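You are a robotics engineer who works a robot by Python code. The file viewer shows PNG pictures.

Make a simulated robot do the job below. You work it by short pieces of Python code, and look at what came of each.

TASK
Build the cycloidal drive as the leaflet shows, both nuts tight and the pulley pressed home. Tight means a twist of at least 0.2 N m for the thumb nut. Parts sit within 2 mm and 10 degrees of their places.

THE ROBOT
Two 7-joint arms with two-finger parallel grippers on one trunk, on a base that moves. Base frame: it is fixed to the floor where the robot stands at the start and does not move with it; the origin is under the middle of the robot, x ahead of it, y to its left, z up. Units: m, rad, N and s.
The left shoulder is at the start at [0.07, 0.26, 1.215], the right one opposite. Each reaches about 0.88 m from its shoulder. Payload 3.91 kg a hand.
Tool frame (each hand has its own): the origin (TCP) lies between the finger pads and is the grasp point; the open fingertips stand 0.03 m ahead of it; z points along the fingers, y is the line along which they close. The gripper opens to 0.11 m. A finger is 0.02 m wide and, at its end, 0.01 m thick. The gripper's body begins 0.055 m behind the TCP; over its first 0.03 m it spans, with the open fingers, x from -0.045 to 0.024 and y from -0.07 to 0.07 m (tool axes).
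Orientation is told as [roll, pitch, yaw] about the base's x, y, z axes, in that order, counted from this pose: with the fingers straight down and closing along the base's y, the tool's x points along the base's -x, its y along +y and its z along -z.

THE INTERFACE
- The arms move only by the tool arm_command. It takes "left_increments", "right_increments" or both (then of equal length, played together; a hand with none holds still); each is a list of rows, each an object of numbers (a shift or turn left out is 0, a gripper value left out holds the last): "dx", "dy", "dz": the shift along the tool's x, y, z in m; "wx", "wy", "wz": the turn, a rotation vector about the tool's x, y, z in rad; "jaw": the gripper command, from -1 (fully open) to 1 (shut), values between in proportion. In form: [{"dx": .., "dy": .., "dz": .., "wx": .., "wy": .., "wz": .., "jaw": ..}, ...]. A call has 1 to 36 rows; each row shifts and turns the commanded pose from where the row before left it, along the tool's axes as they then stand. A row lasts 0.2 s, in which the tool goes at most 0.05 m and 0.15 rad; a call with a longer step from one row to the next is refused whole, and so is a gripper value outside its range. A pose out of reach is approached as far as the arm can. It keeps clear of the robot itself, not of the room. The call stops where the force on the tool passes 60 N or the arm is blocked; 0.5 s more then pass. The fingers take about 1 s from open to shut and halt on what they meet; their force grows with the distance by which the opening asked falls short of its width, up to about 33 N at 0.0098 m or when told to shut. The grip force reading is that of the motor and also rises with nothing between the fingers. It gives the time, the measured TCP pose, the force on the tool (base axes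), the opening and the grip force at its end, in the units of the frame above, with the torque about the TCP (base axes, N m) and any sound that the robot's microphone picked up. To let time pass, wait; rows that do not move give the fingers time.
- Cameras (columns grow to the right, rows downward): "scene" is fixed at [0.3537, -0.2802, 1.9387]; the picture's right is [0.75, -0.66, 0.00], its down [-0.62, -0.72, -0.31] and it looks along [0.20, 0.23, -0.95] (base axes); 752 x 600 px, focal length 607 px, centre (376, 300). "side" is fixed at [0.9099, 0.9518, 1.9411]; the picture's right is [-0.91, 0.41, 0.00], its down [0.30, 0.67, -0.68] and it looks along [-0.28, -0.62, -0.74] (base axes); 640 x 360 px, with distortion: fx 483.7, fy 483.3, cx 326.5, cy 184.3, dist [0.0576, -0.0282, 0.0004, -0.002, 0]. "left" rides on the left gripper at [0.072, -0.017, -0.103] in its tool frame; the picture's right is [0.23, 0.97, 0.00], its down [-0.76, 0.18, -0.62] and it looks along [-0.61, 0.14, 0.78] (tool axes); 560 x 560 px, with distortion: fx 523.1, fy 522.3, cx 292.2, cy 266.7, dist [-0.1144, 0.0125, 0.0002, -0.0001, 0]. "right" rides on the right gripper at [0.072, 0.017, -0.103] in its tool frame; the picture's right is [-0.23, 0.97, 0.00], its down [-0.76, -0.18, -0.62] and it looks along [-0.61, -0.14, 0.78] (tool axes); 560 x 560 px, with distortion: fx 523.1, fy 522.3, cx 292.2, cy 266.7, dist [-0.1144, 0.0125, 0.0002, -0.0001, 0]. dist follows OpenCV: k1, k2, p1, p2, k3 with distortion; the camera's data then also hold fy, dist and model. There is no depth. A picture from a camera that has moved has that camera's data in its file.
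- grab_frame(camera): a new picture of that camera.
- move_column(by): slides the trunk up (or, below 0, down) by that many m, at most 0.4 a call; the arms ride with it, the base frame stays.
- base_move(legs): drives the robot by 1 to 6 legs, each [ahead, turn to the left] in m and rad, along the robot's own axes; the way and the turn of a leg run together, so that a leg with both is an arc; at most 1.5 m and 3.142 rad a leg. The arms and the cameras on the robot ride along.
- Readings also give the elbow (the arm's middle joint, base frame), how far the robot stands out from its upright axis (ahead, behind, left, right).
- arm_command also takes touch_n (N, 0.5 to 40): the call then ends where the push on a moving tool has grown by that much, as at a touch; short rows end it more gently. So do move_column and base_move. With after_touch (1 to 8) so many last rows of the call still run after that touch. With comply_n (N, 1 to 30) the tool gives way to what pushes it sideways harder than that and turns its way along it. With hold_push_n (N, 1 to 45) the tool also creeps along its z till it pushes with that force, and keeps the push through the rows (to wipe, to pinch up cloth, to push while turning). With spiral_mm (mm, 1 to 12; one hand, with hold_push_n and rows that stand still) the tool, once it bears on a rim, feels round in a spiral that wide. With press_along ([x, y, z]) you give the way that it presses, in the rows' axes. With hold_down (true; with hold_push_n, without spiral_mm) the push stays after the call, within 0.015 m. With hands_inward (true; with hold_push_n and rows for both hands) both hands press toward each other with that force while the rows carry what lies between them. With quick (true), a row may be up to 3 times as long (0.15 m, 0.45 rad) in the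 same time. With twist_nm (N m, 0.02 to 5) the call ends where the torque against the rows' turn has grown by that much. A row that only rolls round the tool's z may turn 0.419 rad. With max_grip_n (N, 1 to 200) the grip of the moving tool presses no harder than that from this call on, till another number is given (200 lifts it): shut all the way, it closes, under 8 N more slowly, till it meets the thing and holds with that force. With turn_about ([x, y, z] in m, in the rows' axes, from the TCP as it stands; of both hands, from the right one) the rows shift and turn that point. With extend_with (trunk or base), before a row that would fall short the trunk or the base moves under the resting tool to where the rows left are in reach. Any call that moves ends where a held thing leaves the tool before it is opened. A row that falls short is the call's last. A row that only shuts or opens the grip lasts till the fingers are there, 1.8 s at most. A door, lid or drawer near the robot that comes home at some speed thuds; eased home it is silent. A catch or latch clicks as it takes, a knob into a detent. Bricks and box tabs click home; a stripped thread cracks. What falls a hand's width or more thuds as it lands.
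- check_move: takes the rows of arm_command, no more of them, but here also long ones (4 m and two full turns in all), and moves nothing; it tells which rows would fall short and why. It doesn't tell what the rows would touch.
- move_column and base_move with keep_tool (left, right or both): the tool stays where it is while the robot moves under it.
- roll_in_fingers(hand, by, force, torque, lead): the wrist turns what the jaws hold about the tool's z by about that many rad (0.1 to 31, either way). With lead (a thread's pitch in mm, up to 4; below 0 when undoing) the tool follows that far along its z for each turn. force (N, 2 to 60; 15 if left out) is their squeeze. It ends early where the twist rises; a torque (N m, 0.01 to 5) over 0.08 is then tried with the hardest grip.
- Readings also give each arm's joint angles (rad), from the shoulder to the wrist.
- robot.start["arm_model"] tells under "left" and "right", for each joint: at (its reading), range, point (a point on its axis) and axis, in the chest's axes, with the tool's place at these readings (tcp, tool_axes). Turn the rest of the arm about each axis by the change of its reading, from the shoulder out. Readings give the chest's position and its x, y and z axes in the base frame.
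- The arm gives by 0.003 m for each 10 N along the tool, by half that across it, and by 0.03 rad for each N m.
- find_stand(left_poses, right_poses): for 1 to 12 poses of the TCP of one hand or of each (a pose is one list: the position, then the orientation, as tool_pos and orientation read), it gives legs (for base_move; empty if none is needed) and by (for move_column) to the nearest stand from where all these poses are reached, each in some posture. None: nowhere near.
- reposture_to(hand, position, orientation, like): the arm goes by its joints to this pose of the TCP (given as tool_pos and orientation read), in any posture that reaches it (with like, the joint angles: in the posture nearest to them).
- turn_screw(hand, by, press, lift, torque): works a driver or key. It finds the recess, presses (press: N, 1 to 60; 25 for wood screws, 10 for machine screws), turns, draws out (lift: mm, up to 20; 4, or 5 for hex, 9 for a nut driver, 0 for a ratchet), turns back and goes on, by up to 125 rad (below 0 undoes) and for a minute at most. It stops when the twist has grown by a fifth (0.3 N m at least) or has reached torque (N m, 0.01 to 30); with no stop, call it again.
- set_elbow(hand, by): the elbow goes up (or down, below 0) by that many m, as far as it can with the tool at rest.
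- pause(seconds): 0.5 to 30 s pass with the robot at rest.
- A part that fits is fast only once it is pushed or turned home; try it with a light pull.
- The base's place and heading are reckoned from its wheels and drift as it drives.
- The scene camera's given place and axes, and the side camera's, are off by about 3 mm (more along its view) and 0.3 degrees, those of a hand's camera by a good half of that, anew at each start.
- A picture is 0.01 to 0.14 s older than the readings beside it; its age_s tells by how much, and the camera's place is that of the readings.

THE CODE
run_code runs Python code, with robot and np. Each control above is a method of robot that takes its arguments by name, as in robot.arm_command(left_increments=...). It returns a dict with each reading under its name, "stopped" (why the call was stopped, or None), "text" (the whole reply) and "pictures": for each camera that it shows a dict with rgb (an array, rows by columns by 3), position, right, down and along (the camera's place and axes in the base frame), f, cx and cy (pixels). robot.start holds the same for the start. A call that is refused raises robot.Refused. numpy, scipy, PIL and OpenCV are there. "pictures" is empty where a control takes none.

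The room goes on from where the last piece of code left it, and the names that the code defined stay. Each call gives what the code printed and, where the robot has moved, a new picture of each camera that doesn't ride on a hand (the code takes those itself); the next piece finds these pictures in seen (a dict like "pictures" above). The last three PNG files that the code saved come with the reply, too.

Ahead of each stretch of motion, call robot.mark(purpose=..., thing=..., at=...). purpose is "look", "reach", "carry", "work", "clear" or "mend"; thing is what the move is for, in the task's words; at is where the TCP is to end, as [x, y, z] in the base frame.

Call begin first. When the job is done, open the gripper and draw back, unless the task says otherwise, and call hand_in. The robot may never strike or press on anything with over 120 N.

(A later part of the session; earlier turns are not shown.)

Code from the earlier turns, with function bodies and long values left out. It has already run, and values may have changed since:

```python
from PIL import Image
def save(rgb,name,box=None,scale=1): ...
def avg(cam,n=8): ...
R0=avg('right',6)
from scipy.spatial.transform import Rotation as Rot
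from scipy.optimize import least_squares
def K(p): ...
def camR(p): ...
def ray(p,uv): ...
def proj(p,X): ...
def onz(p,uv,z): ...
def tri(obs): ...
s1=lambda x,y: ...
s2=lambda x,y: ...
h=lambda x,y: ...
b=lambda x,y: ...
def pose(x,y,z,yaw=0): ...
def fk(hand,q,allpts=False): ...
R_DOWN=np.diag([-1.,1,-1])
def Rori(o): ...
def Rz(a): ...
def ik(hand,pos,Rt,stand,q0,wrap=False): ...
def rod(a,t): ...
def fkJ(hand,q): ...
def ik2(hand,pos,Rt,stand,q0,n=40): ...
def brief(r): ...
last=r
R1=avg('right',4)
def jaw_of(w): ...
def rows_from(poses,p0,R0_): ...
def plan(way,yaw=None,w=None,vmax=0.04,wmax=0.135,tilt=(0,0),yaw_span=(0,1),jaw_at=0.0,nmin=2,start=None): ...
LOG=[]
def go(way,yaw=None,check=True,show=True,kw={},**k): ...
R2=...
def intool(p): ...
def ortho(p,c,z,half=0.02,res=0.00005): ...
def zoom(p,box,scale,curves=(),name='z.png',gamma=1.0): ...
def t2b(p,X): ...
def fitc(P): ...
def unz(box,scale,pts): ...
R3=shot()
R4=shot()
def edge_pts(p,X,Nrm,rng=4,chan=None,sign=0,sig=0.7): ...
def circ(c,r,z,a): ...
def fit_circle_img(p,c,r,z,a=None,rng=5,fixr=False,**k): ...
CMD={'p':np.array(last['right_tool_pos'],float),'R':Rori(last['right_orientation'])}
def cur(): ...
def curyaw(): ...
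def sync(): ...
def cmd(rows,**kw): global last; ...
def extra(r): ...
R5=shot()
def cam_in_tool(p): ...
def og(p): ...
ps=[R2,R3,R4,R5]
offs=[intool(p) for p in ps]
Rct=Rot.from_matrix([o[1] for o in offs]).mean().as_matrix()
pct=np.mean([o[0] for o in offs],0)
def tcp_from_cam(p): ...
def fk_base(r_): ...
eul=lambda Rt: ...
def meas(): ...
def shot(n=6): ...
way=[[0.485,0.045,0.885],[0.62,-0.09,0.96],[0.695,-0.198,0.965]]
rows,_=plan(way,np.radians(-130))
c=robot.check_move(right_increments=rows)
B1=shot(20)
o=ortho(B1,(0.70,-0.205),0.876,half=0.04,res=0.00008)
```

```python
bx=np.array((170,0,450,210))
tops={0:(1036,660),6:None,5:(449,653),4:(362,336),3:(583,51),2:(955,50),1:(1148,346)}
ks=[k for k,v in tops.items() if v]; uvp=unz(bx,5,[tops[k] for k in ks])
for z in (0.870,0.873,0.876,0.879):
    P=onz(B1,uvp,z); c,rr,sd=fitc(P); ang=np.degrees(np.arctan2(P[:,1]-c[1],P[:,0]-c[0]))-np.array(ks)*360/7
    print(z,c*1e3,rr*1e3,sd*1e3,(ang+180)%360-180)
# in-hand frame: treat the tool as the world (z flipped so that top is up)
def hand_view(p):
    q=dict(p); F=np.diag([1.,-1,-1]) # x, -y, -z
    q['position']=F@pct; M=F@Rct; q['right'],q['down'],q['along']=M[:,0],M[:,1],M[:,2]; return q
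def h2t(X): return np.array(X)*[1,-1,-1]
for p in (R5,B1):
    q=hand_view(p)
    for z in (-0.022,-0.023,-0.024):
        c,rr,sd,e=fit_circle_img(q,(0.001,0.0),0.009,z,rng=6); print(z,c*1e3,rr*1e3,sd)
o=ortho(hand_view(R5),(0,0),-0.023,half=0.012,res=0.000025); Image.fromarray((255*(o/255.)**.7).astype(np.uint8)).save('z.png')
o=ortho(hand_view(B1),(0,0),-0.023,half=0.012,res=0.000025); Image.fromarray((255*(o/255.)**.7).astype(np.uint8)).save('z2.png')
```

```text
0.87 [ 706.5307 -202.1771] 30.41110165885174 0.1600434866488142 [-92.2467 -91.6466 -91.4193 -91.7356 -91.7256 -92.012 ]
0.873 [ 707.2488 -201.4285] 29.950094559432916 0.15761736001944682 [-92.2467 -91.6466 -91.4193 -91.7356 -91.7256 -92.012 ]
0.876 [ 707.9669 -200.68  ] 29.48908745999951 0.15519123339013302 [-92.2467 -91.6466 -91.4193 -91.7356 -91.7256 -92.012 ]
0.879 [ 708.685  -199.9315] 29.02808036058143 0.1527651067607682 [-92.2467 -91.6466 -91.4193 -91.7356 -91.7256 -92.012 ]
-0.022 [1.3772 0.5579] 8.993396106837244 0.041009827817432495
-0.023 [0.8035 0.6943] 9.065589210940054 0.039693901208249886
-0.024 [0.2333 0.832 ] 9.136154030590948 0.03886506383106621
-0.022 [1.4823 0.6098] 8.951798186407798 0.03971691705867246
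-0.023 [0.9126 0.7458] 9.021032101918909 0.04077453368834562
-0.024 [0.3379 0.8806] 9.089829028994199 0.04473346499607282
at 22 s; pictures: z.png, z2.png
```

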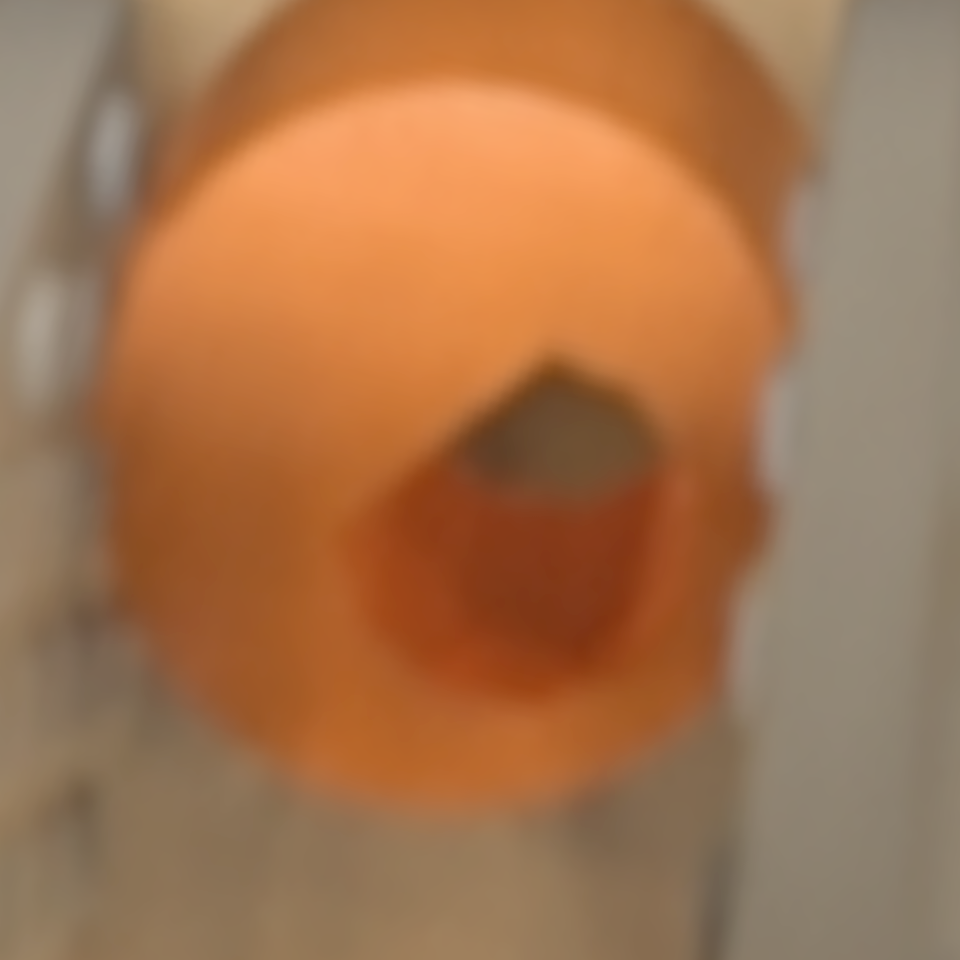

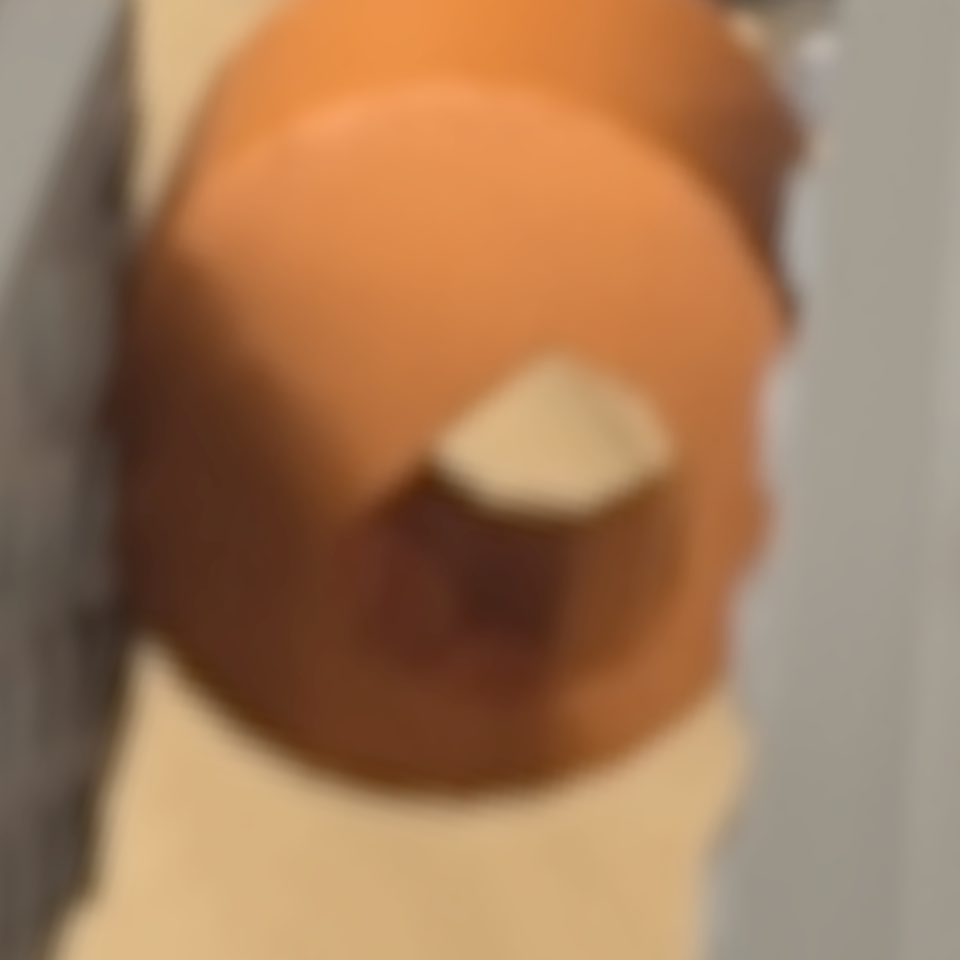

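```python
def tcp_for(xy,off,yaw,z):
    return np.r_[np.array(xy)-Rz(yaw+np.pi)[:2,:2]@np.array(off),z]
hole_h=np.array([-0.0010,-0.00088]); yw=np.radians(-312.5)
tgt=tcp_for((0.7072,-0.2014),hole_h,yw,0.943)
rows,_=plan([tgt],yw); c=robot.check_move(right_increments=rows); print(len(rows),c['text'])
if 'short' not in c['text']:
    robot.mark(purpose='carry',thing='orange eccentric cam',at=tgt.tolist())
    r=go([tgt],yw,check=False,wmax=0.148)
    B2=shot(16); print(B2['tp'],B2['to']); save(B2['rgb'],'r.png',(0,0,560,400),2.5)
    zoom(B2,(150,0,450,220),4.5,[],'z2.png',gamma=0.6)
```

```text
26 every row is in reach
{'stopped': None, 'time_s': 27.5, 'right_tool_pos': [0.7077, -0.2024, 0.9438], 'right_orientation': [-0.002, 0.0, 0.832], 'right_ft_force': [0.1, -0.4, 0.0], 'right_torque': [-0.02, 0.0, 0.02], 'right_width': 0.0168, 'right_finger_force': 19.0, 'right_joint angles': [1.401, 1.674, -2.084, 1.581, -0.89, 0.01, 1.271], 'right_elbow': [0.537, -0.2652, 1.3551]}
err mm [0.53 0.33 0.8 ] rows 24
[ 0.7072 -0.2006  0.9428] [-0.0016 -0.0011  0.8343]
at 28 s; pictures: scene, side, r.png, z2.png
```

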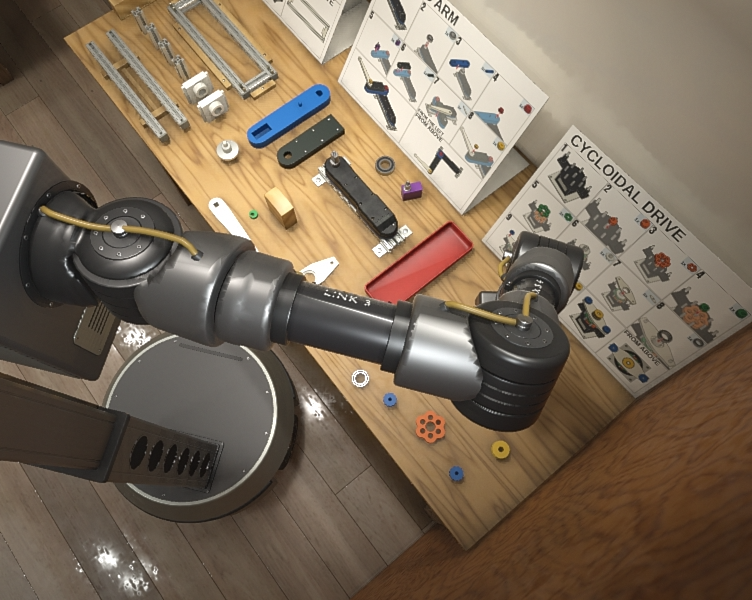

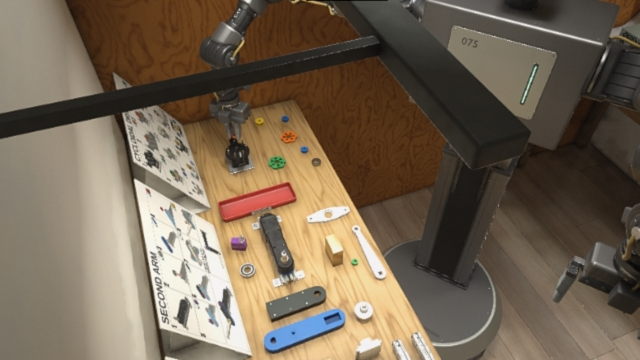

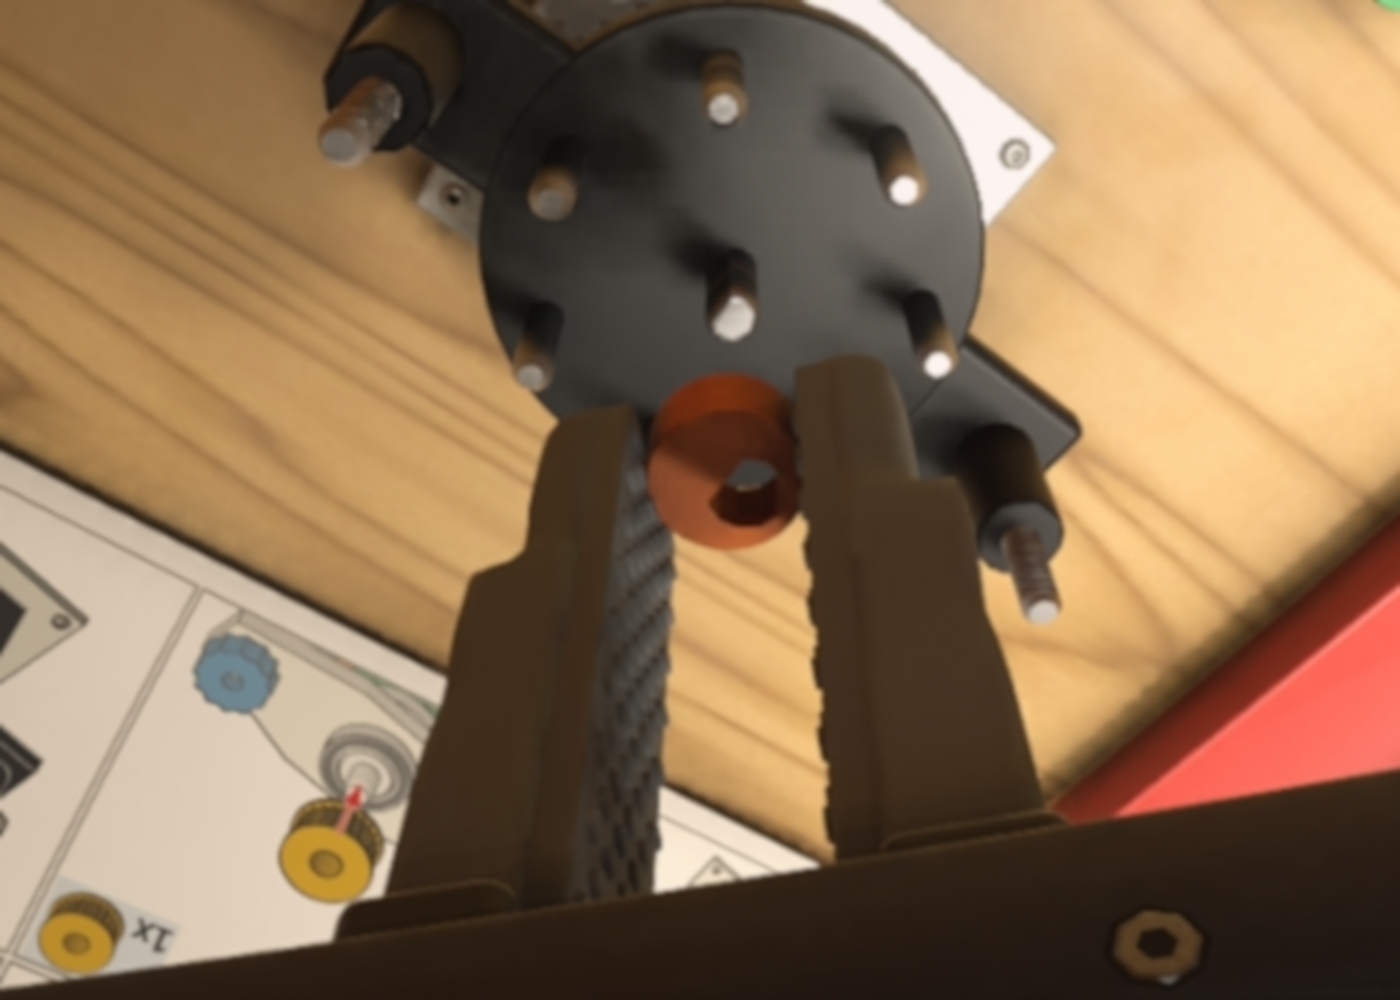

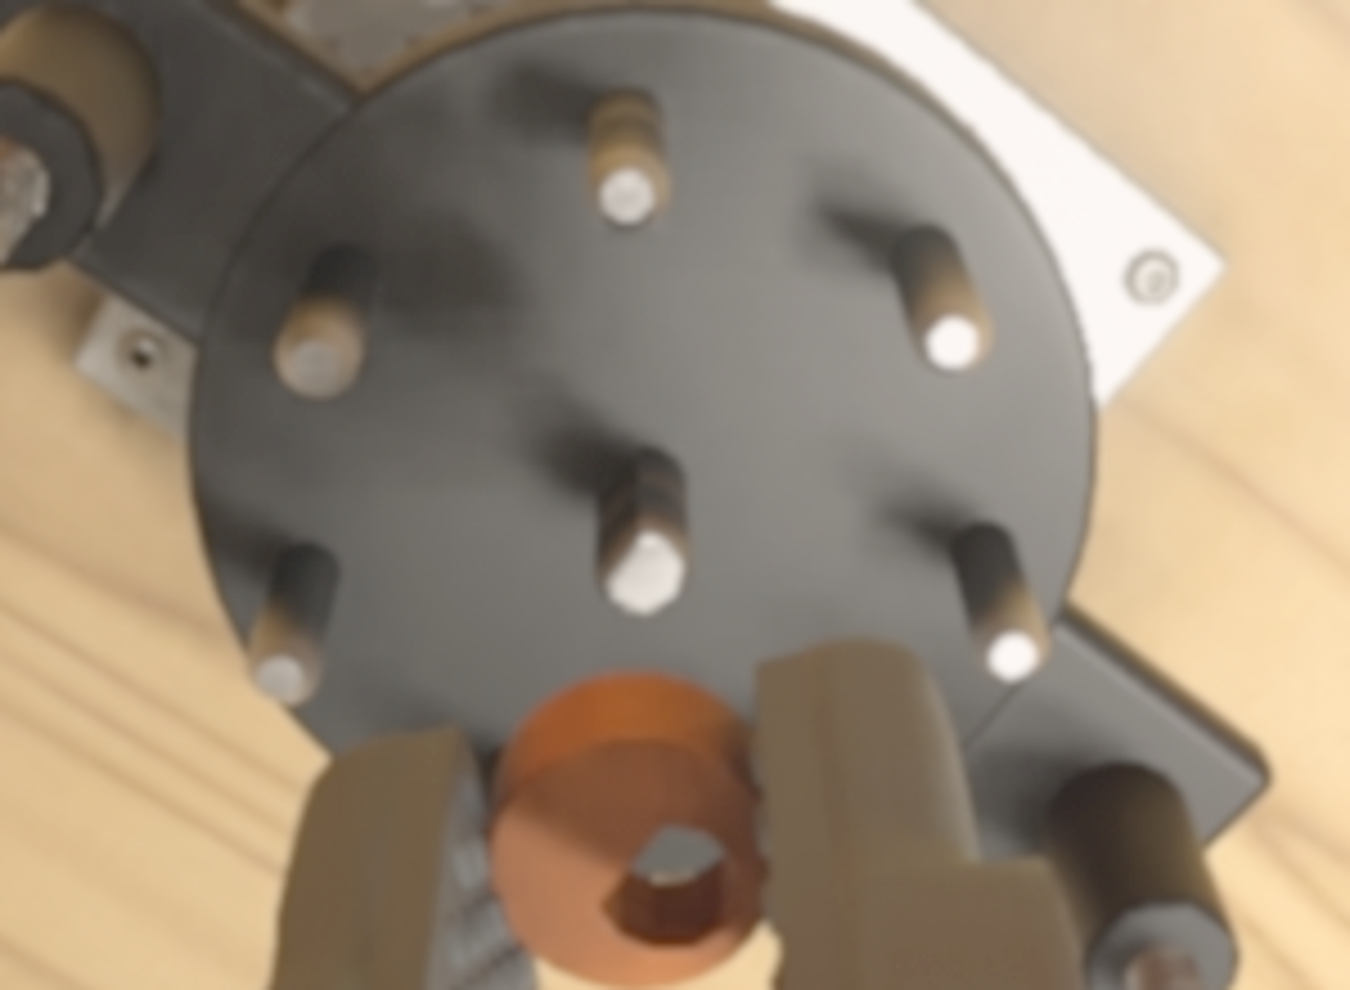

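```python
def refine_top(p,uv,z,r=0.0019,rng=2.5):
    c=onz(p,[uv],z)[0]; c,rr,sd,e=fit_circle_img(p,c,r,z,rng=rng,chan=(0,0,1),sign=-1,a=np.arange(0,6.28,.2))
    return proj(p,[[c[0],c[1],z]])[0],rr,sd
bx2=np.array((150,0,450,220))
obs1={k:unz(bx,5,[tops[k]])[0] for k in ks}
obs2={k:unz(bx2,4.5,[v])[0] for k,v in {0:(316,364),6:(626,197),5:(953,343),4:(1012,657),1:(281,679)}.items()}
for p,ob in ((B1,obs1),(B2,obs2)):
    for k in ob:
        u,rr,sd=refine_top(p,ob[k],0.873); print(k,u-ob[k],rr*1e3,sd)
        if np.linalg.norm(u-ob[k])<0.8 and sd<0.08: ob[k]=u
zoom(B2,(110,0,190,80),10,[],'z.png',gamma=0.6)
zoom(B2,(370,160,450,260),10,[],'z2.png',gamma=0.6)
zoom(B1,(380,120,460,210),10,[],'z3.png',gamma=0.6)
```

```text
0 [-0.1713  0.5361] 2.3010378152397126 0.10012868574410484
5 [-0.0305  0.1821] 1.7925973855347672 0.04856122086275064
4 [0.0864 0.0179] 1.7985820294114103 0.04182995248488552
3 [-0.0581  0.0121] 1.7479494673347267 0.04238355898537177
2 [0.0583 1.0351] 1.8699284263601095 0.03512089192741563
1 [1.5232 0.0074] 2.361712144412284 0.08219419385679548
0 [-0.1071  1.1247] 2.1432194824833113 0.08544217154867091
6 [ 0.1794 -0.2715] 1.794209697533195 0.003630138501180269
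5 [-0.1227 -0.1108] 1.82495507760453 0.020441055945663957
4 [ 0.1562 -0.1717] 1.8748064032799021 0.046677515729106084
1 [ 0.0157 -0.8721] 1.6398368814967772 0.05035460278280279
at 28 s; pictures: z.png, z2.png, z3.png
```

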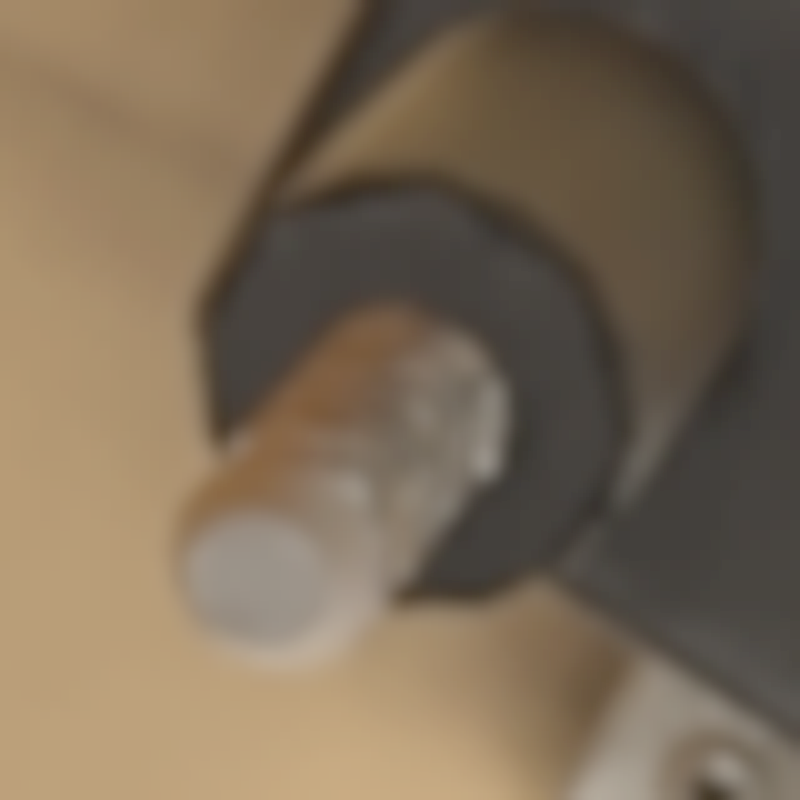

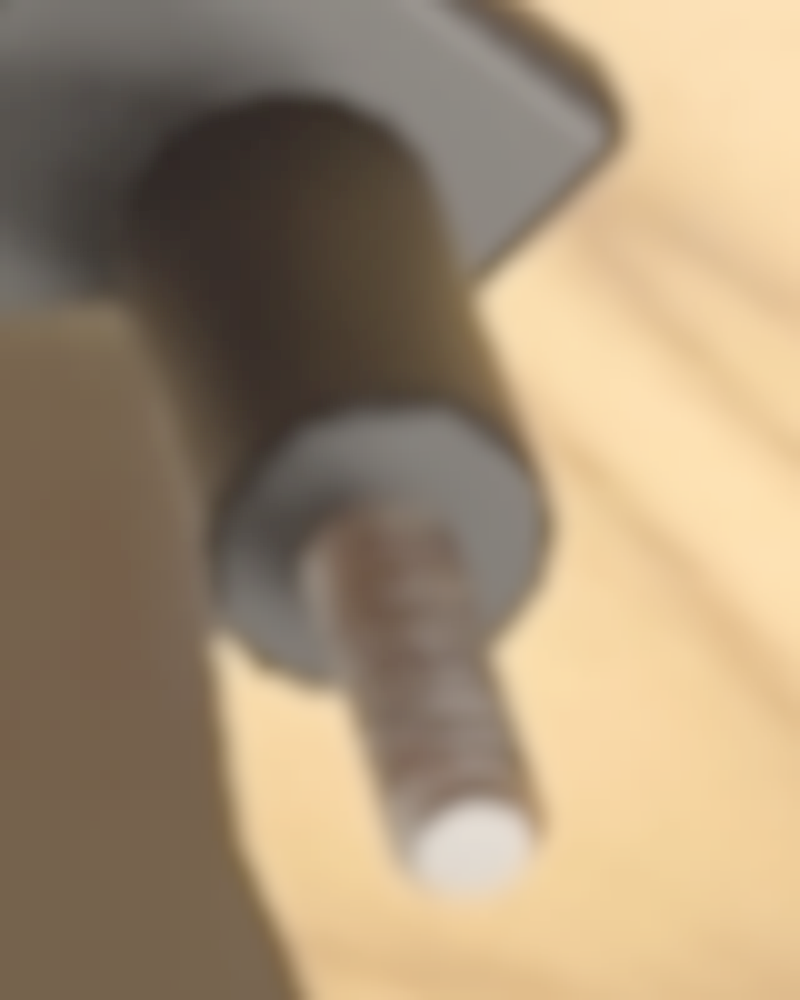

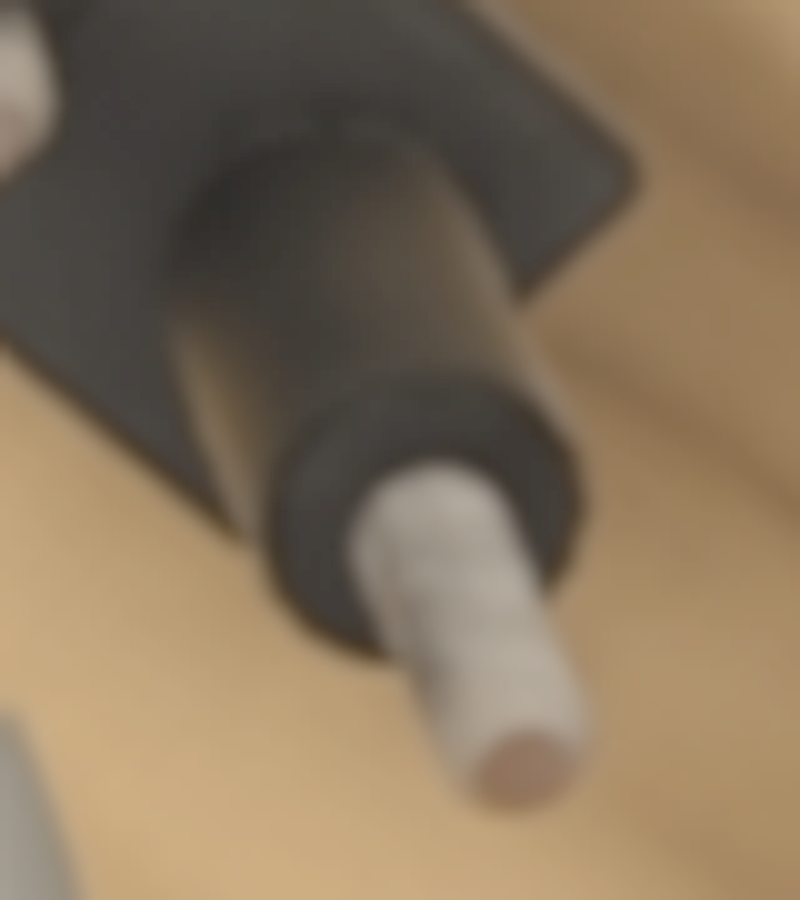

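```python
U=lambda o,s,pt:unz(np.array([o[0],o[1],0,0]),s,[pt])[0]
O1={('pin',k):v for k,v in obs1.items()}; O2={('pin',k):v for k,v in obs2.items()}
O1.update({('stud',1):U((380,120),10,(522,770)),('sh',1):U((380,120),10,(425,515)),('scr',-1,-1):U((170,0),5,(192,213)),('scr',1,1):U((170,0),5,(1253,181))})
O2.update({('stud',1):U((110,0),10,(253,575)),('stud',-1):U((370,160),10,(470,846)),('sh',1):U((110,0),10,(412,392)),('sh',-1):U((370,160),10,(382,546)),('scr',-1,-1):U((150,0),4.5,(1151,277)),('scr',1,1):U((150,0),4.5,(143,355))})
def feat(M,key):
    if key[0]=='pin': a=key[1]*2*np.pi/7; l=[M['R']*np.cos(a),M['R']*np.sin(a),M['zp']]
    elif key[0]=='stud': l=[key[1]*M['L'],0,M['zs']]
    elif key[0]=='sh': l=[key[1]*M['L'],0,M['zh']]
    elif key[0]=='scr': l=[key[1]*M['sx'],key[2]*M['sy'],M['zb']]
    elif key[0]=='pt': l=list(key[1:])
    return Rz(M['az'])@np.array(l)+[M['cx'],M['cy'],0]
def moved(p,d):
    q=dict(p); Rd=Rot.from_rotvec(d[3:6]).as_matrix(); Mx=Rd@camR(p)
    q['right'],q['down'],q['along']=Mx[:,0],Mx[:,1],Mx[:,2]
    q['position']=p['tp']+Rd@(p['position']-p['tp'])+d[:3]
    q['tp']=p['tp']+d[:3]; q['to']=eul(Rd@Rori(p['to'])); return q
names=['cx','cy','az','R','zp','L','zs','zh','sx','sy','zb']
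x0=np.array([.7072,-.2014,np.radians(-91.8),.03,.873,.055,.895,.88,.039,.039,.806])
def res(x):
    M=dict(zip(names,x)); out=[]
    for i,(p,O) in enumerate(((B1,O1),(B2,O2))):
        d=x[11+6*i:17+6*i]; q=moved(p,d)
        for k,uv in O.items(): out+=list((proj(q,feat(M,k))[0]-uv)/(0.5 if k[0]=='sh' else 0.25))
        out+=list(d[:3]/0.001)+list(d[3:]/0.002)
    out.append((M['sx']-M['sy'])/0.0005)
    return np.array(out)
s=least_squares(res,np.r_[x0,np.zeros(12)],x_scale=1e-3,loss='soft_l1')
M=dict(zip(names,s.x)); cov=np.linalg.inv(s.jac.T@s.jac); sd=np.sqrt(np.diag(cov))
print({k:(round(v*1e3,2),round(e*1e3,2)) for (k,v),e in zip(M.items(),sd)},np.degrees(M['az']))
print(s.x[11:].reshape(2,6)*1e3); print(np.round(s.fun,1))
B1c=moved(B1,s.x[11:17]); B2c=moved(B2,s.x[17:23]); print(B2c['tp'],B2c['to'],CMD['p'])
for z in (0.850,0.853,0.856,0.859):
    print(z,[ (np.round(t[0]*1e3,2),round(t[1]*1e3,2)) for t in (fit_circle_img(q,(M['cx'],M['cy']),0.039,z,rng=6)[:2] for q in (B1c,B2c))])
```

```text
{'cx': (np.float64(707.66), np.float64(0.72)), 'cy': (np.float64(-200.92), np.float64(0.71)), 'az': (np.float64(-1604.04), np.float64(1.74)), 'R': (np.float64(29.52), np.float64(0.3)), 'zp': (np.float64(876.15), np.float64(1.97)), 'L': (np.float64(54.42), np.float64(0.55)), 'zs': (np.float64(898.72), np.float64(1.77)), 'zh': (np.float64(879.29), np.float64(1.96)), 'sx': (np.float64(38.38), np.float64(0.41)), 'sy': (np.float64(33.48), np.float64(0.35)), 'zb': (np.float64(808.78), np.float64(2.68))} -91.9048806311577
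[[-0.1131 -0.0394  0.2742 -0.8406  0.0956 -0.4745]
 [ 0.1131  0.0394 -0.2742  0.1882 -0.0676  0.4713]]
[ 1.4  0.6 -0.1 -0.4 -0.3 -0.6 -0.4 -0.7 -1.1  5.3  0.7  0.9  0.5 -2.2 -0.7  0.9  0.2 -0.1 -0.1  0.1 -0.1 -0.   0.3 -0.4  0.  -0.2 -0.3  0.4  0.   0.6 -0.6
 -0.  -0.5 -1.2 -1.  -0.8  1.3  0.   2.3  0.9 -0.1 -0.6 -0.4 -0.   0.3 -0.2  0.1  0.2  0.1  0.  -0.3  0.1 -0.   0.2  9.8]
[ 0.7073 -0.2005  0.9425] [-0.0016 -0.0012  0.8347] [ 0.7072 -0.2027  0.943 ]
0.85 [(array([ 706.74, -202.13]), np.float64(39.29)), (array([ 709.21, -199.84]), np.float64(39.31))]
0.853 [(array([ 707.41, -201.43]), np.float64(38.76)), (array([ 708.25, -200.49]), np.float64(38.71))]
0.856 [(array([ 708.06, -200.75]), np.float64(38.22)), (array([ 707.27, -201.17]), np.float64(38.11))]
0.859 [(array([ 708.71, -200.07]), np.float64(37.68)), (array([ 706.31, -201.82]), np.float64(37.51))]
at 28 s; pictures: none, as the robot has not moved
```

```python
rim=[]
for q in (B1c,B2c):
    c,rr,sd,e=fit_circle_img(q,(M['cx'],M['cy']),0.0384,0.855,rng=4,chan=(1,1,0),sign=1,a=np.arange(0,6.28,.04))
    P=onz(q,e,0.855); d=np.abs(np.linalg.norm(P[:,:2]-c,axis=1)-rr)
    X,N=circ(c,rr,0.855,np.arange(0,6.28,.04)); e,nn,g=edge_pts(q,X,N,1.5,chan=(1,1,0),sign=1)
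    ok=(g>40)&(e[:,1]>3); rim.append(e[ok]); print(c,rr,ok.sum())
zoom(B2,(150,0,450,220),4.5,[rim[1]],'z.png',gamma=0.6)
names=['cx','cy','az','R','zp','L','zs','zh','sx','sy','zb','Rp','zt']
x0=np.r_[s.x[:11],0.0384,0.855]
def res(x):
    M=dict(zip(names,x)); out=[]
    for i,(p,O) in enumerate(((B1,O1),(B2,O2))):
        d=x[13+6*i:19+6*i]; q=moved(p,d)
        for k,uv in O.items(): out+=list((proj(q,feat(M,k))[0]-uv)/(0.5 if k[0]=='sh' else 0.25))
        out+=list(d[:3]/0.001)+list(d[3:]/0.002)
        P=onz(q,rim[i],M['zt']); out+=list((np.linalg.norm(P[:,:2]-[M['cx'],M['cy']],axis=1)-M['Rp'])/0.0004)
    return np.array(out)
s=least_squares(res,np.r_[x0,np.zeros(12)],x_scale=1e-3,loss='cauchy')
M=dict(zip(names,s.x)); cov=np.linalg.inv(s.jac.T@s.jac); sd=np.sqrt(np.diag(cov))
print({k:(float(round(v*1e3,2)),float(round(e*1e3,2))) for (k,v),e in zip(M.items(),sd)},np.degrees(M['az']))
print(s.x[13:].reshape(2,6)*1e3); print(np.round(s.fun[:26],1))
B1c=moved(B1,s.x[13:19]); B2c=moved(B2,s.x[19:25]); print(B2c['tp'],B2c['to'],CMD['p'])
o=ortho(B2c,(M['cx'],M['cy']),M['zp']-0.002,half=0.008,res=0.00002); Image.fromarray((255*(o/255.)**.6).astype(np.uint8)).save('z2.png')
o=ortho(B1c,(M['cx'],M['cy']),M['zp']-0.002,half=0.008,res=0.00002); Image.fromarray((255*(o/255.)**.6).astype(np.uint8)).save('z3.png')
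```

```text
[ 0.7078 -0.201 ] 0.038398212669141514 44
[ 0.7076 -0.2009] 0.03830747073064254 50
{'cx': (707.61, 0.73), 'cy': (-200.94, 0.71), 'az': (-1603.43, 1.88), 'R': (29.53, 0.3), 'zp': (876.08, 2.04), 'L': (54.42, 0.56), 'zs': (898.58, 1.84), 'zh': (879.23, 2.03), 'sx': (38.44, 0.41), 'sy': (33.47, 0.36), 'zb': (808.59, 2.75), 'Rp': (38.36, 0.4), 'zt': (854.59, 2.28)} -91.8696418476465
[[-0.1231 -0.0087  0.3745 -0.7362 -0.0058 -0.5559]
 [ 0.1231  0.0087 -0.3745  0.1524  0.4445  0.5539]]
[ 1.5  0.4  0.3 -0.3 -0.  -0.3 -0.4 -0.3 -1.3  5.6  0.6  0.8  0.3 -3.1 -0.7  0.7  0.4 -0.1 -0.2  0.2 -0.1 -0.   0.4 -0.4 -0.  -0.3]
[ 0.7073 -0.2006  0.9424] [-0.0012 -0.0009  0.8348] [ 0.7072 -0.2027  0.943 ]
at 28 s; pictures: z.png, z2.png, z3.png
```

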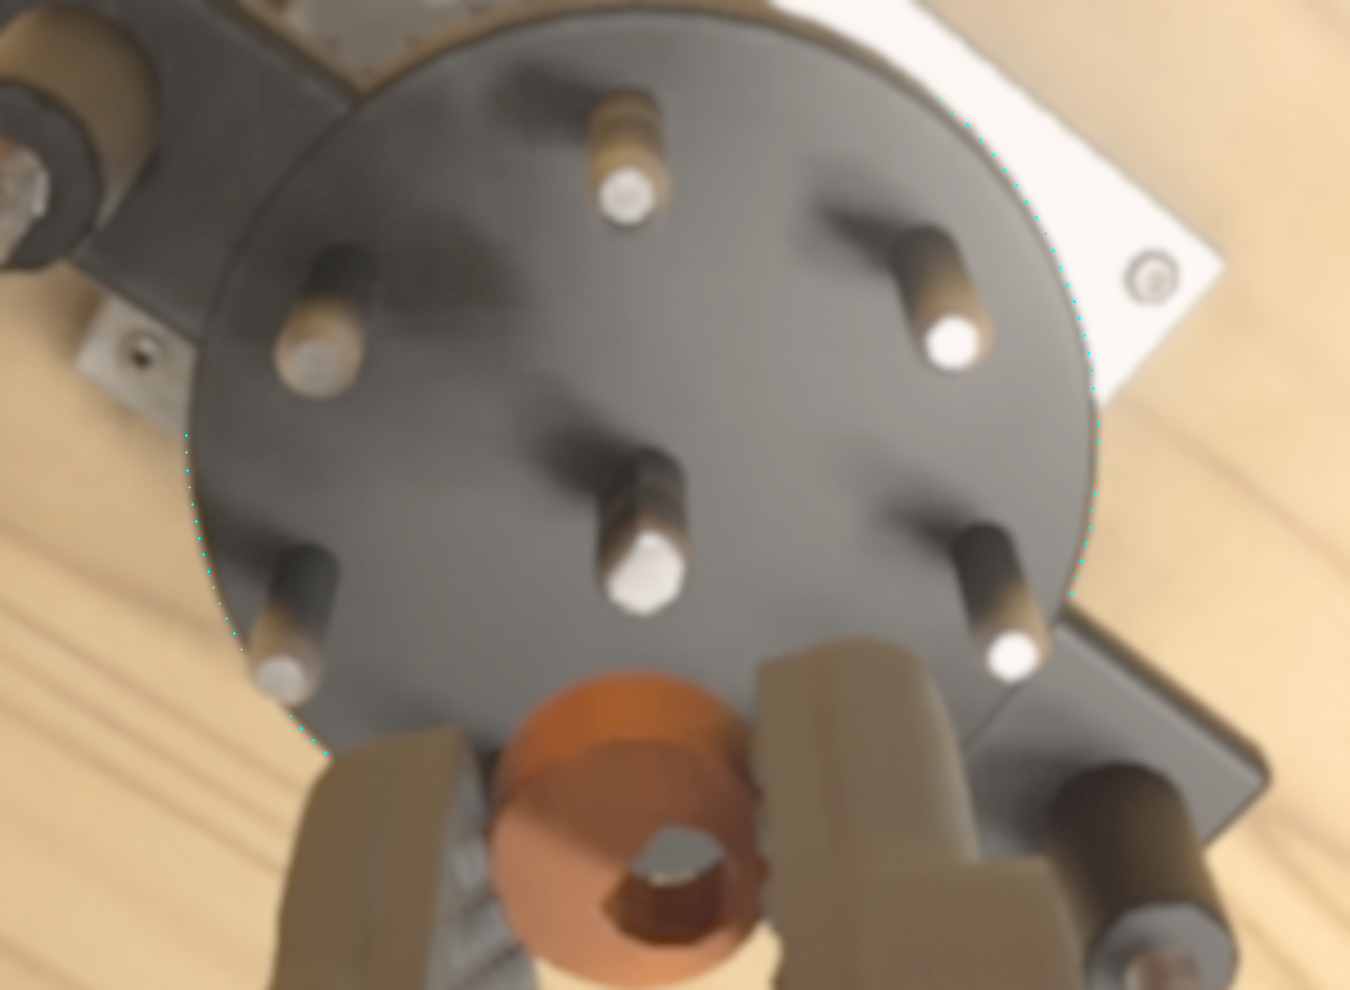

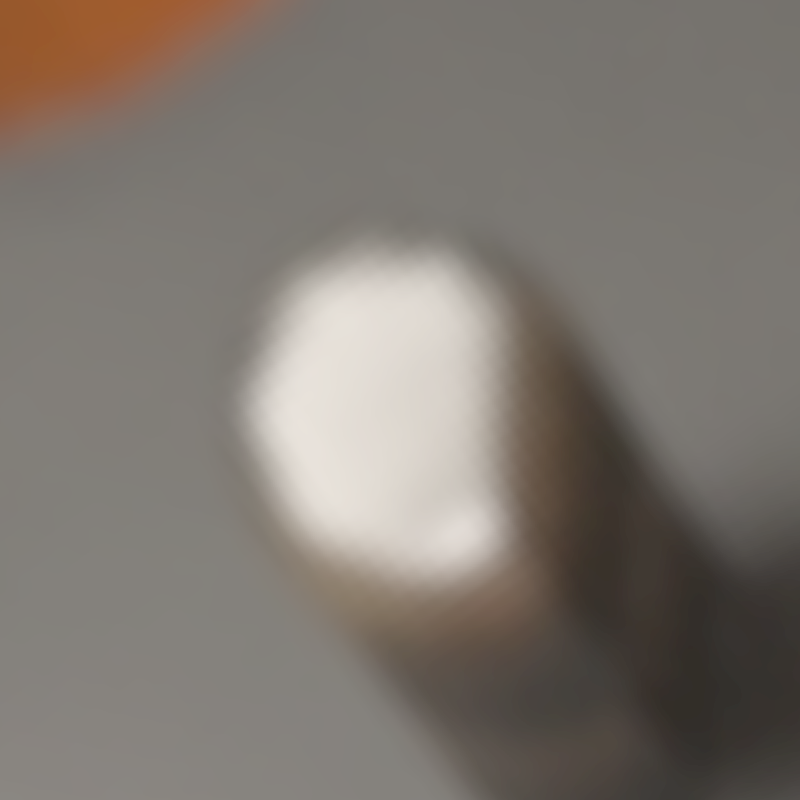

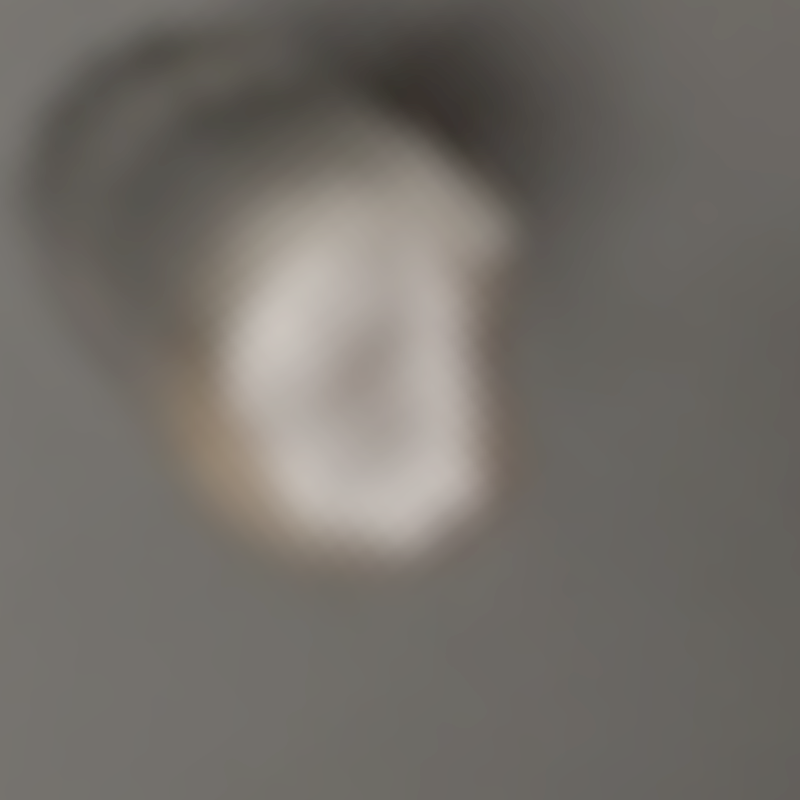

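```python
a1=zoom(R1,(80,180,150,260),9,[],None,gamma=.6); a2=zoom(R1,(470,100,540,180),9,[],None,gamma=.6)
Image.fromarray(np.hstack([a1,a2])).save('z.png')
a1=zoom(R3,(195,155,265,235),9,[],None,gamma=.8); a2=zoom(R3,(330,125,400,205),9,[],None,gamma=.8)
Image.fromarray(np.hstack([a1,a2])).save('z2.png')
a1=zoom(R0,(80,180,150,260),9,[],None,gamma=.6); a2=zoom(R0,(470,100,540,180),9,[],None,gamma=.6)
Image.fromarray(np.hstack([a1,a2])).save('z3.png')
```

```text
at 28 s; pictures: z.png, z2.png, z3.png
```

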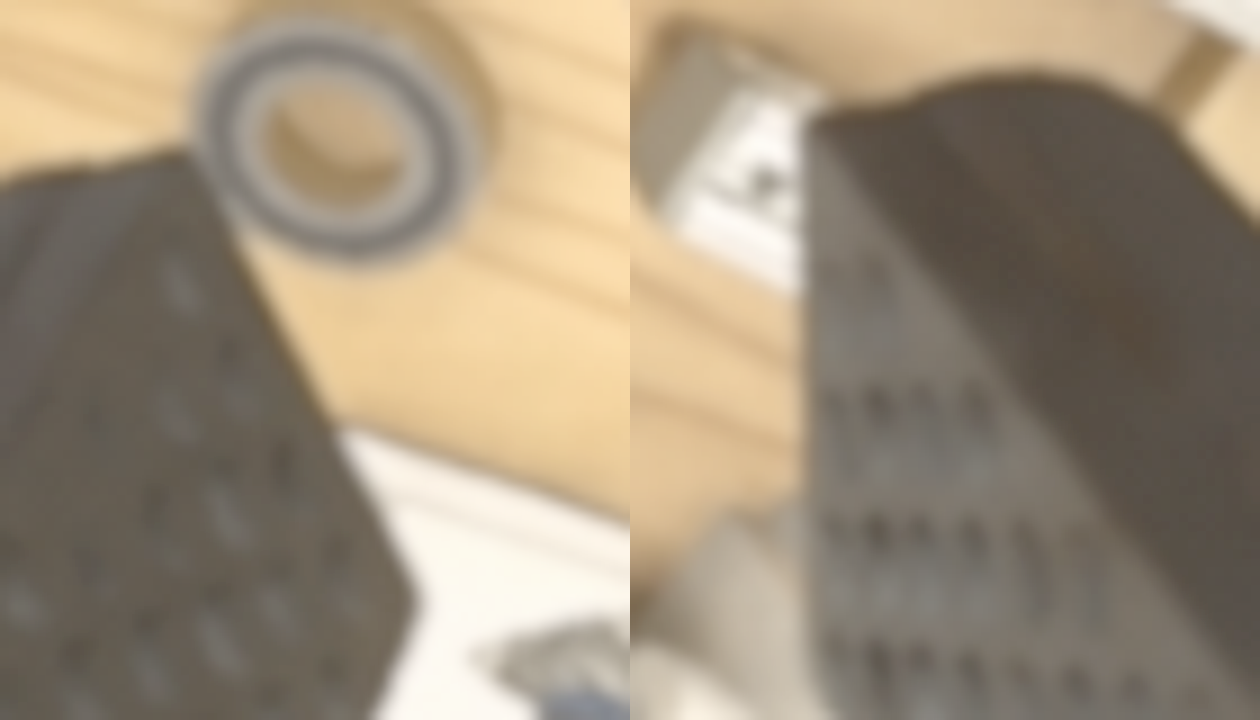

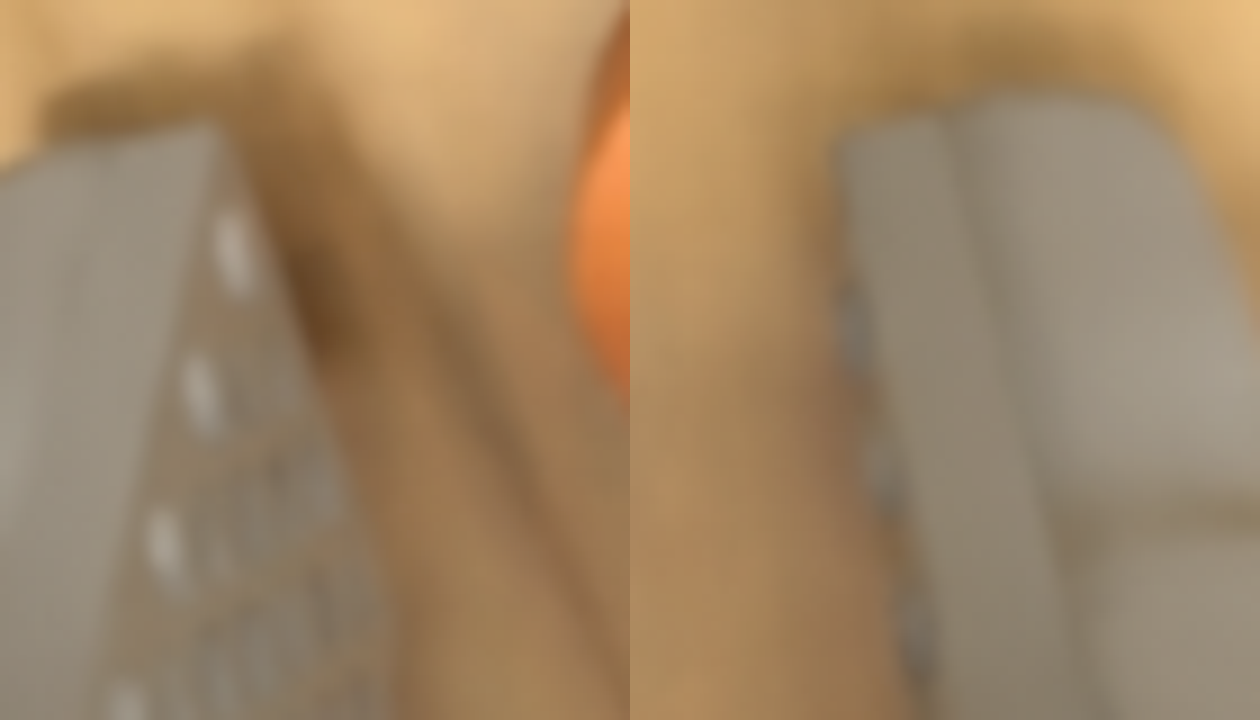

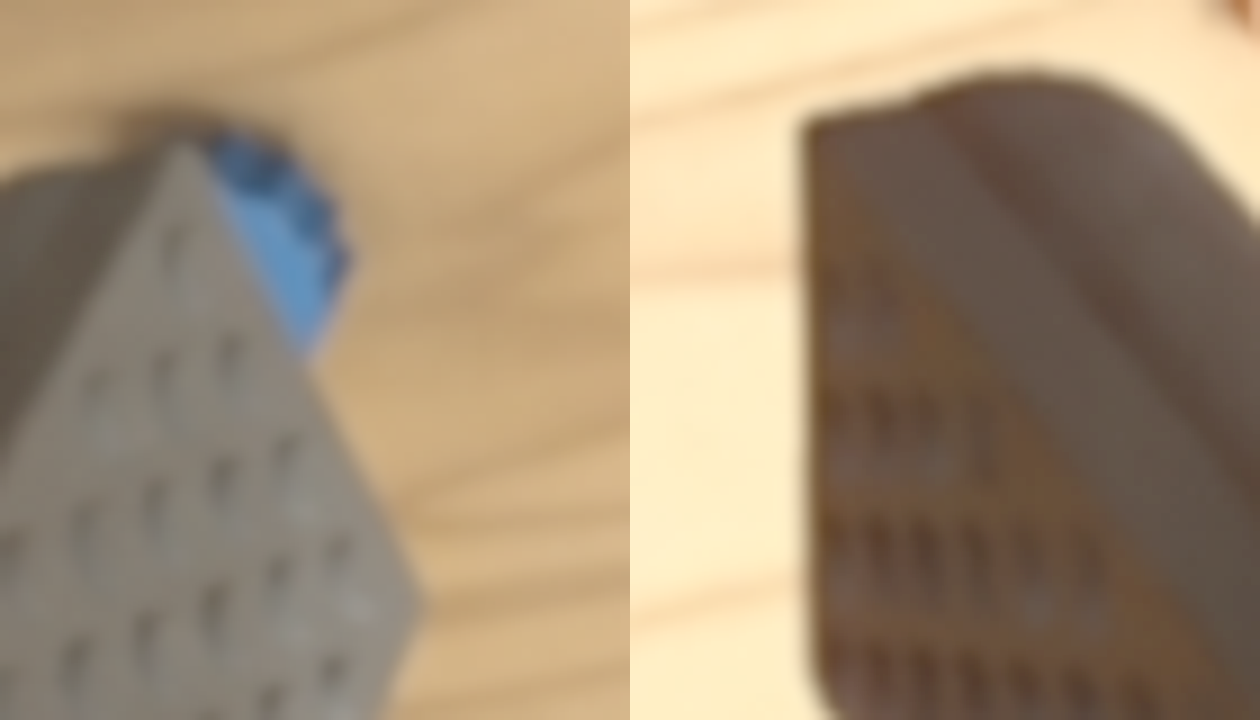

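```python
fo=[(1,-1,.110,U((80,180),9,(185,135))),(-1,-1,.110,U((80,180),9,(424,603))),(1,1,.110,U((470,100),9,(801-630,120))),(-1,1,.110,U((470,100),9,(808-630,680))),
    (1,-1,.0363,U((195,155),9,(217,116))),(1,1,.0363,U((330,125),9,(836-630,134))),(-1,-1,.0363,U((195,155),9,(402,620)))]
def toolcam(pc,Rc):
    q=dict(B2); q['position']=pc; q['right'],q['down'],q['along']=Rc[:,0],Rc[:,1],Rc[:,2]; return q
def resf(x):
    q=toolcam(pct+x[:3],Rot.from_rotvec(x[3:6]).as_matrix()@Rct); out=[]
    for sx_,sy_,w_,uv in fo:
        out+=list((proj(q,[sx_*x[6],sy_*(w_/2+x[7]),0.03])[0]-uv)/(0.4 if sx_>0 else 1.0))
    return np.r_[out,x[:3]/0.002,x[3:6]/0.003]
sf=least_squares(resf,np.r_[np.zeros(6),0.009,0.0005],x_scale=1e-3)
print(sf.x*1e3,np.sqrt(np.diag(np.linalg.inv(sf.jac.T@sf.jac)))*1e3,np.round(sf.fun,1),pct*1e3)
```

```text
[-0.4383  0.2195  1.728   0.276   0.0854 -1.8384  9.7162  0.8215] [0.4556 0.4103 0.4277 2.3748 2.9089 1.5147 0.1087 0.12  ] [ 0.1 -0.3  0.2 -0.4 -0.1 -0.7  0.   0.3  0.2  0.8  0.   0.1 -0.7  0.2 -0.2  0.1  0.9  0.1  0.  -0.6] [  72.9057   16.5996 -103.2059]
at 28 s; pictures: none, as the robot has not moved
```

```python
M0=dict(M); sc_=1.012; zc=1.057
M=dict(M0)
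for k in ('R','L','sx','sy','Rp'): M[k]=M0[k]*sc_
for k in ('zp','zs','zh','zb','zt'): M[k]=zc-(zc-M0[k])*sc_
print({k:round(float(v)*1e3,2) for k,v in M.items()})
def locate(p,O,M_=None,sig=0.3,verbose=True):
    M_=M if M_ is None else M_
    def f(d):
        q=moved(p,d); out=[]
        for k,uv in O.items(): out+=list((proj(q,feat(M_,k))[0]-uv)/(2*sig if k[0]=='sh' else sig))
        return np.r_[out,d[:3]/0.0015,d[3:]/[0.0015,0.0015,0.003]]
    s=least_squares(f,np.zeros(6),x_scale=1e-3,loss='cauchy')
    q=moved(p,s.x)
    if verbose: print('d',s.x*1e3,'res',np.round(s.fun[:-6]*sig,1),'\ntcp',q['tp']*1e3,q['to'],'cmd',CMD['p']*1e3,eul(CMD['R']))
    return q
B2c=locate(B2,O2); C=np.array([M['cx'],M['cy']])
def h2b(p,X): return t2b(p,h2t(np.array(X,float).reshape(-1,3)))
print('hole now',(h2b(B2c,[*hole_h,-0.0308])[0][:2]-C)*1e3,'ecc az',np.degrees(B2c['to'][2])+220.7-360,np.degrees(M['az']))
def nudge(d,dyaw=0,tilt=None,**k):
    o=eul(CMD['R']); t=(o[0],o[1]) if tilt is None else tilt
    return go([CMD['p']+np.array(d,float)],curyaw()+dyaw,check=False,tilt=t,**k)
```

```text
{'cx': 707.61, 'cy': -200.94, 'az': -1603.43, 'R': 29.88, 'zp': 873.91, 'L': 55.07, 'zs': 896.68, 'zh': 877.1, 'sx': 38.9, 'sy': 33.87, 'zb': 805.61, 'Rp': 38.82, 'zt': 852.16}
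d [-0.6357 -0.4897 -0.5142  0.043   0.2758  0.6208] res [-0.1  0.1  0.   0.2 -0.1 -0.  -0.1 -0.3 -0.2 -0.1  0.4 -0.   0.7  0.1 -0.  -0.1 -0.   0.   0.2 -0.   0.   0. ] 
tcp [ 706.5324 -201.0637  942.2846] [-0.0014 -0.0009  0.8349] cmd [ 707.1732 -202.7318  943.    ] [0.    0.    0.829]
hole now [-1.0126  1.1994] ecc az -91.46436492373277 -91.8696418476465
at 28 s; pictures: none, as the robot has not moved
```

```python
robot.mark(purpose='carry',thing='orange eccentric cam',at=[0.7082,-0.2039,0.883])
r=nudge([0.001,-0.0012,-0.035],vmax=0.012)
B3=shot(10); print(B3['tp'],B3['to'])
def overlay(p,box,scale,extra_=(),name='z.png',gamma=0.6,keys=None):
    keys=[('pin',k) for k in range(7)]+[('stud',1),('stud',-1),('scr',-1,-1),('scr',1,1),('scr',1,-1),('scr',-1,1)] if keys is None else keys
    return zoom(p,box,scale,[proj(p,[feat(M,k) for k in keys])]+list(extra_),name,gamma)
overlay(B3,(120,0,500,330),3.6,[proj(B3,circ(C,0.004,0.871,np.arange(0,6.28,.2))[0])])
```

```text
{'stopped': None, 'time_s': 29.0, 'right_tool_pos': [0.709, -0.2025, 0.9078], 'right_orientation': [-0.002, 0.0, 0.834], 'right_ft_force': [-0.5, 0.0, 0.6], 'right_torque': [0.01, -0.02, 0.0], 'right_width': 0.0168, 'right_finger_force': 18.8, 'right_joint angles': [1.325, 1.595, -2.173, 1.517, -0.723, 0.045, 1.304], 'right_elbow': [0.5589, -0.249, 1.3479]}
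err mm [ 0.83  1.43 -0.2 ] rows 5
[ 0.7089 -0.2019  0.9085] [-0.0014  0.0023  0.8356]
at 29 s; pictures: scene, side, z.png
```

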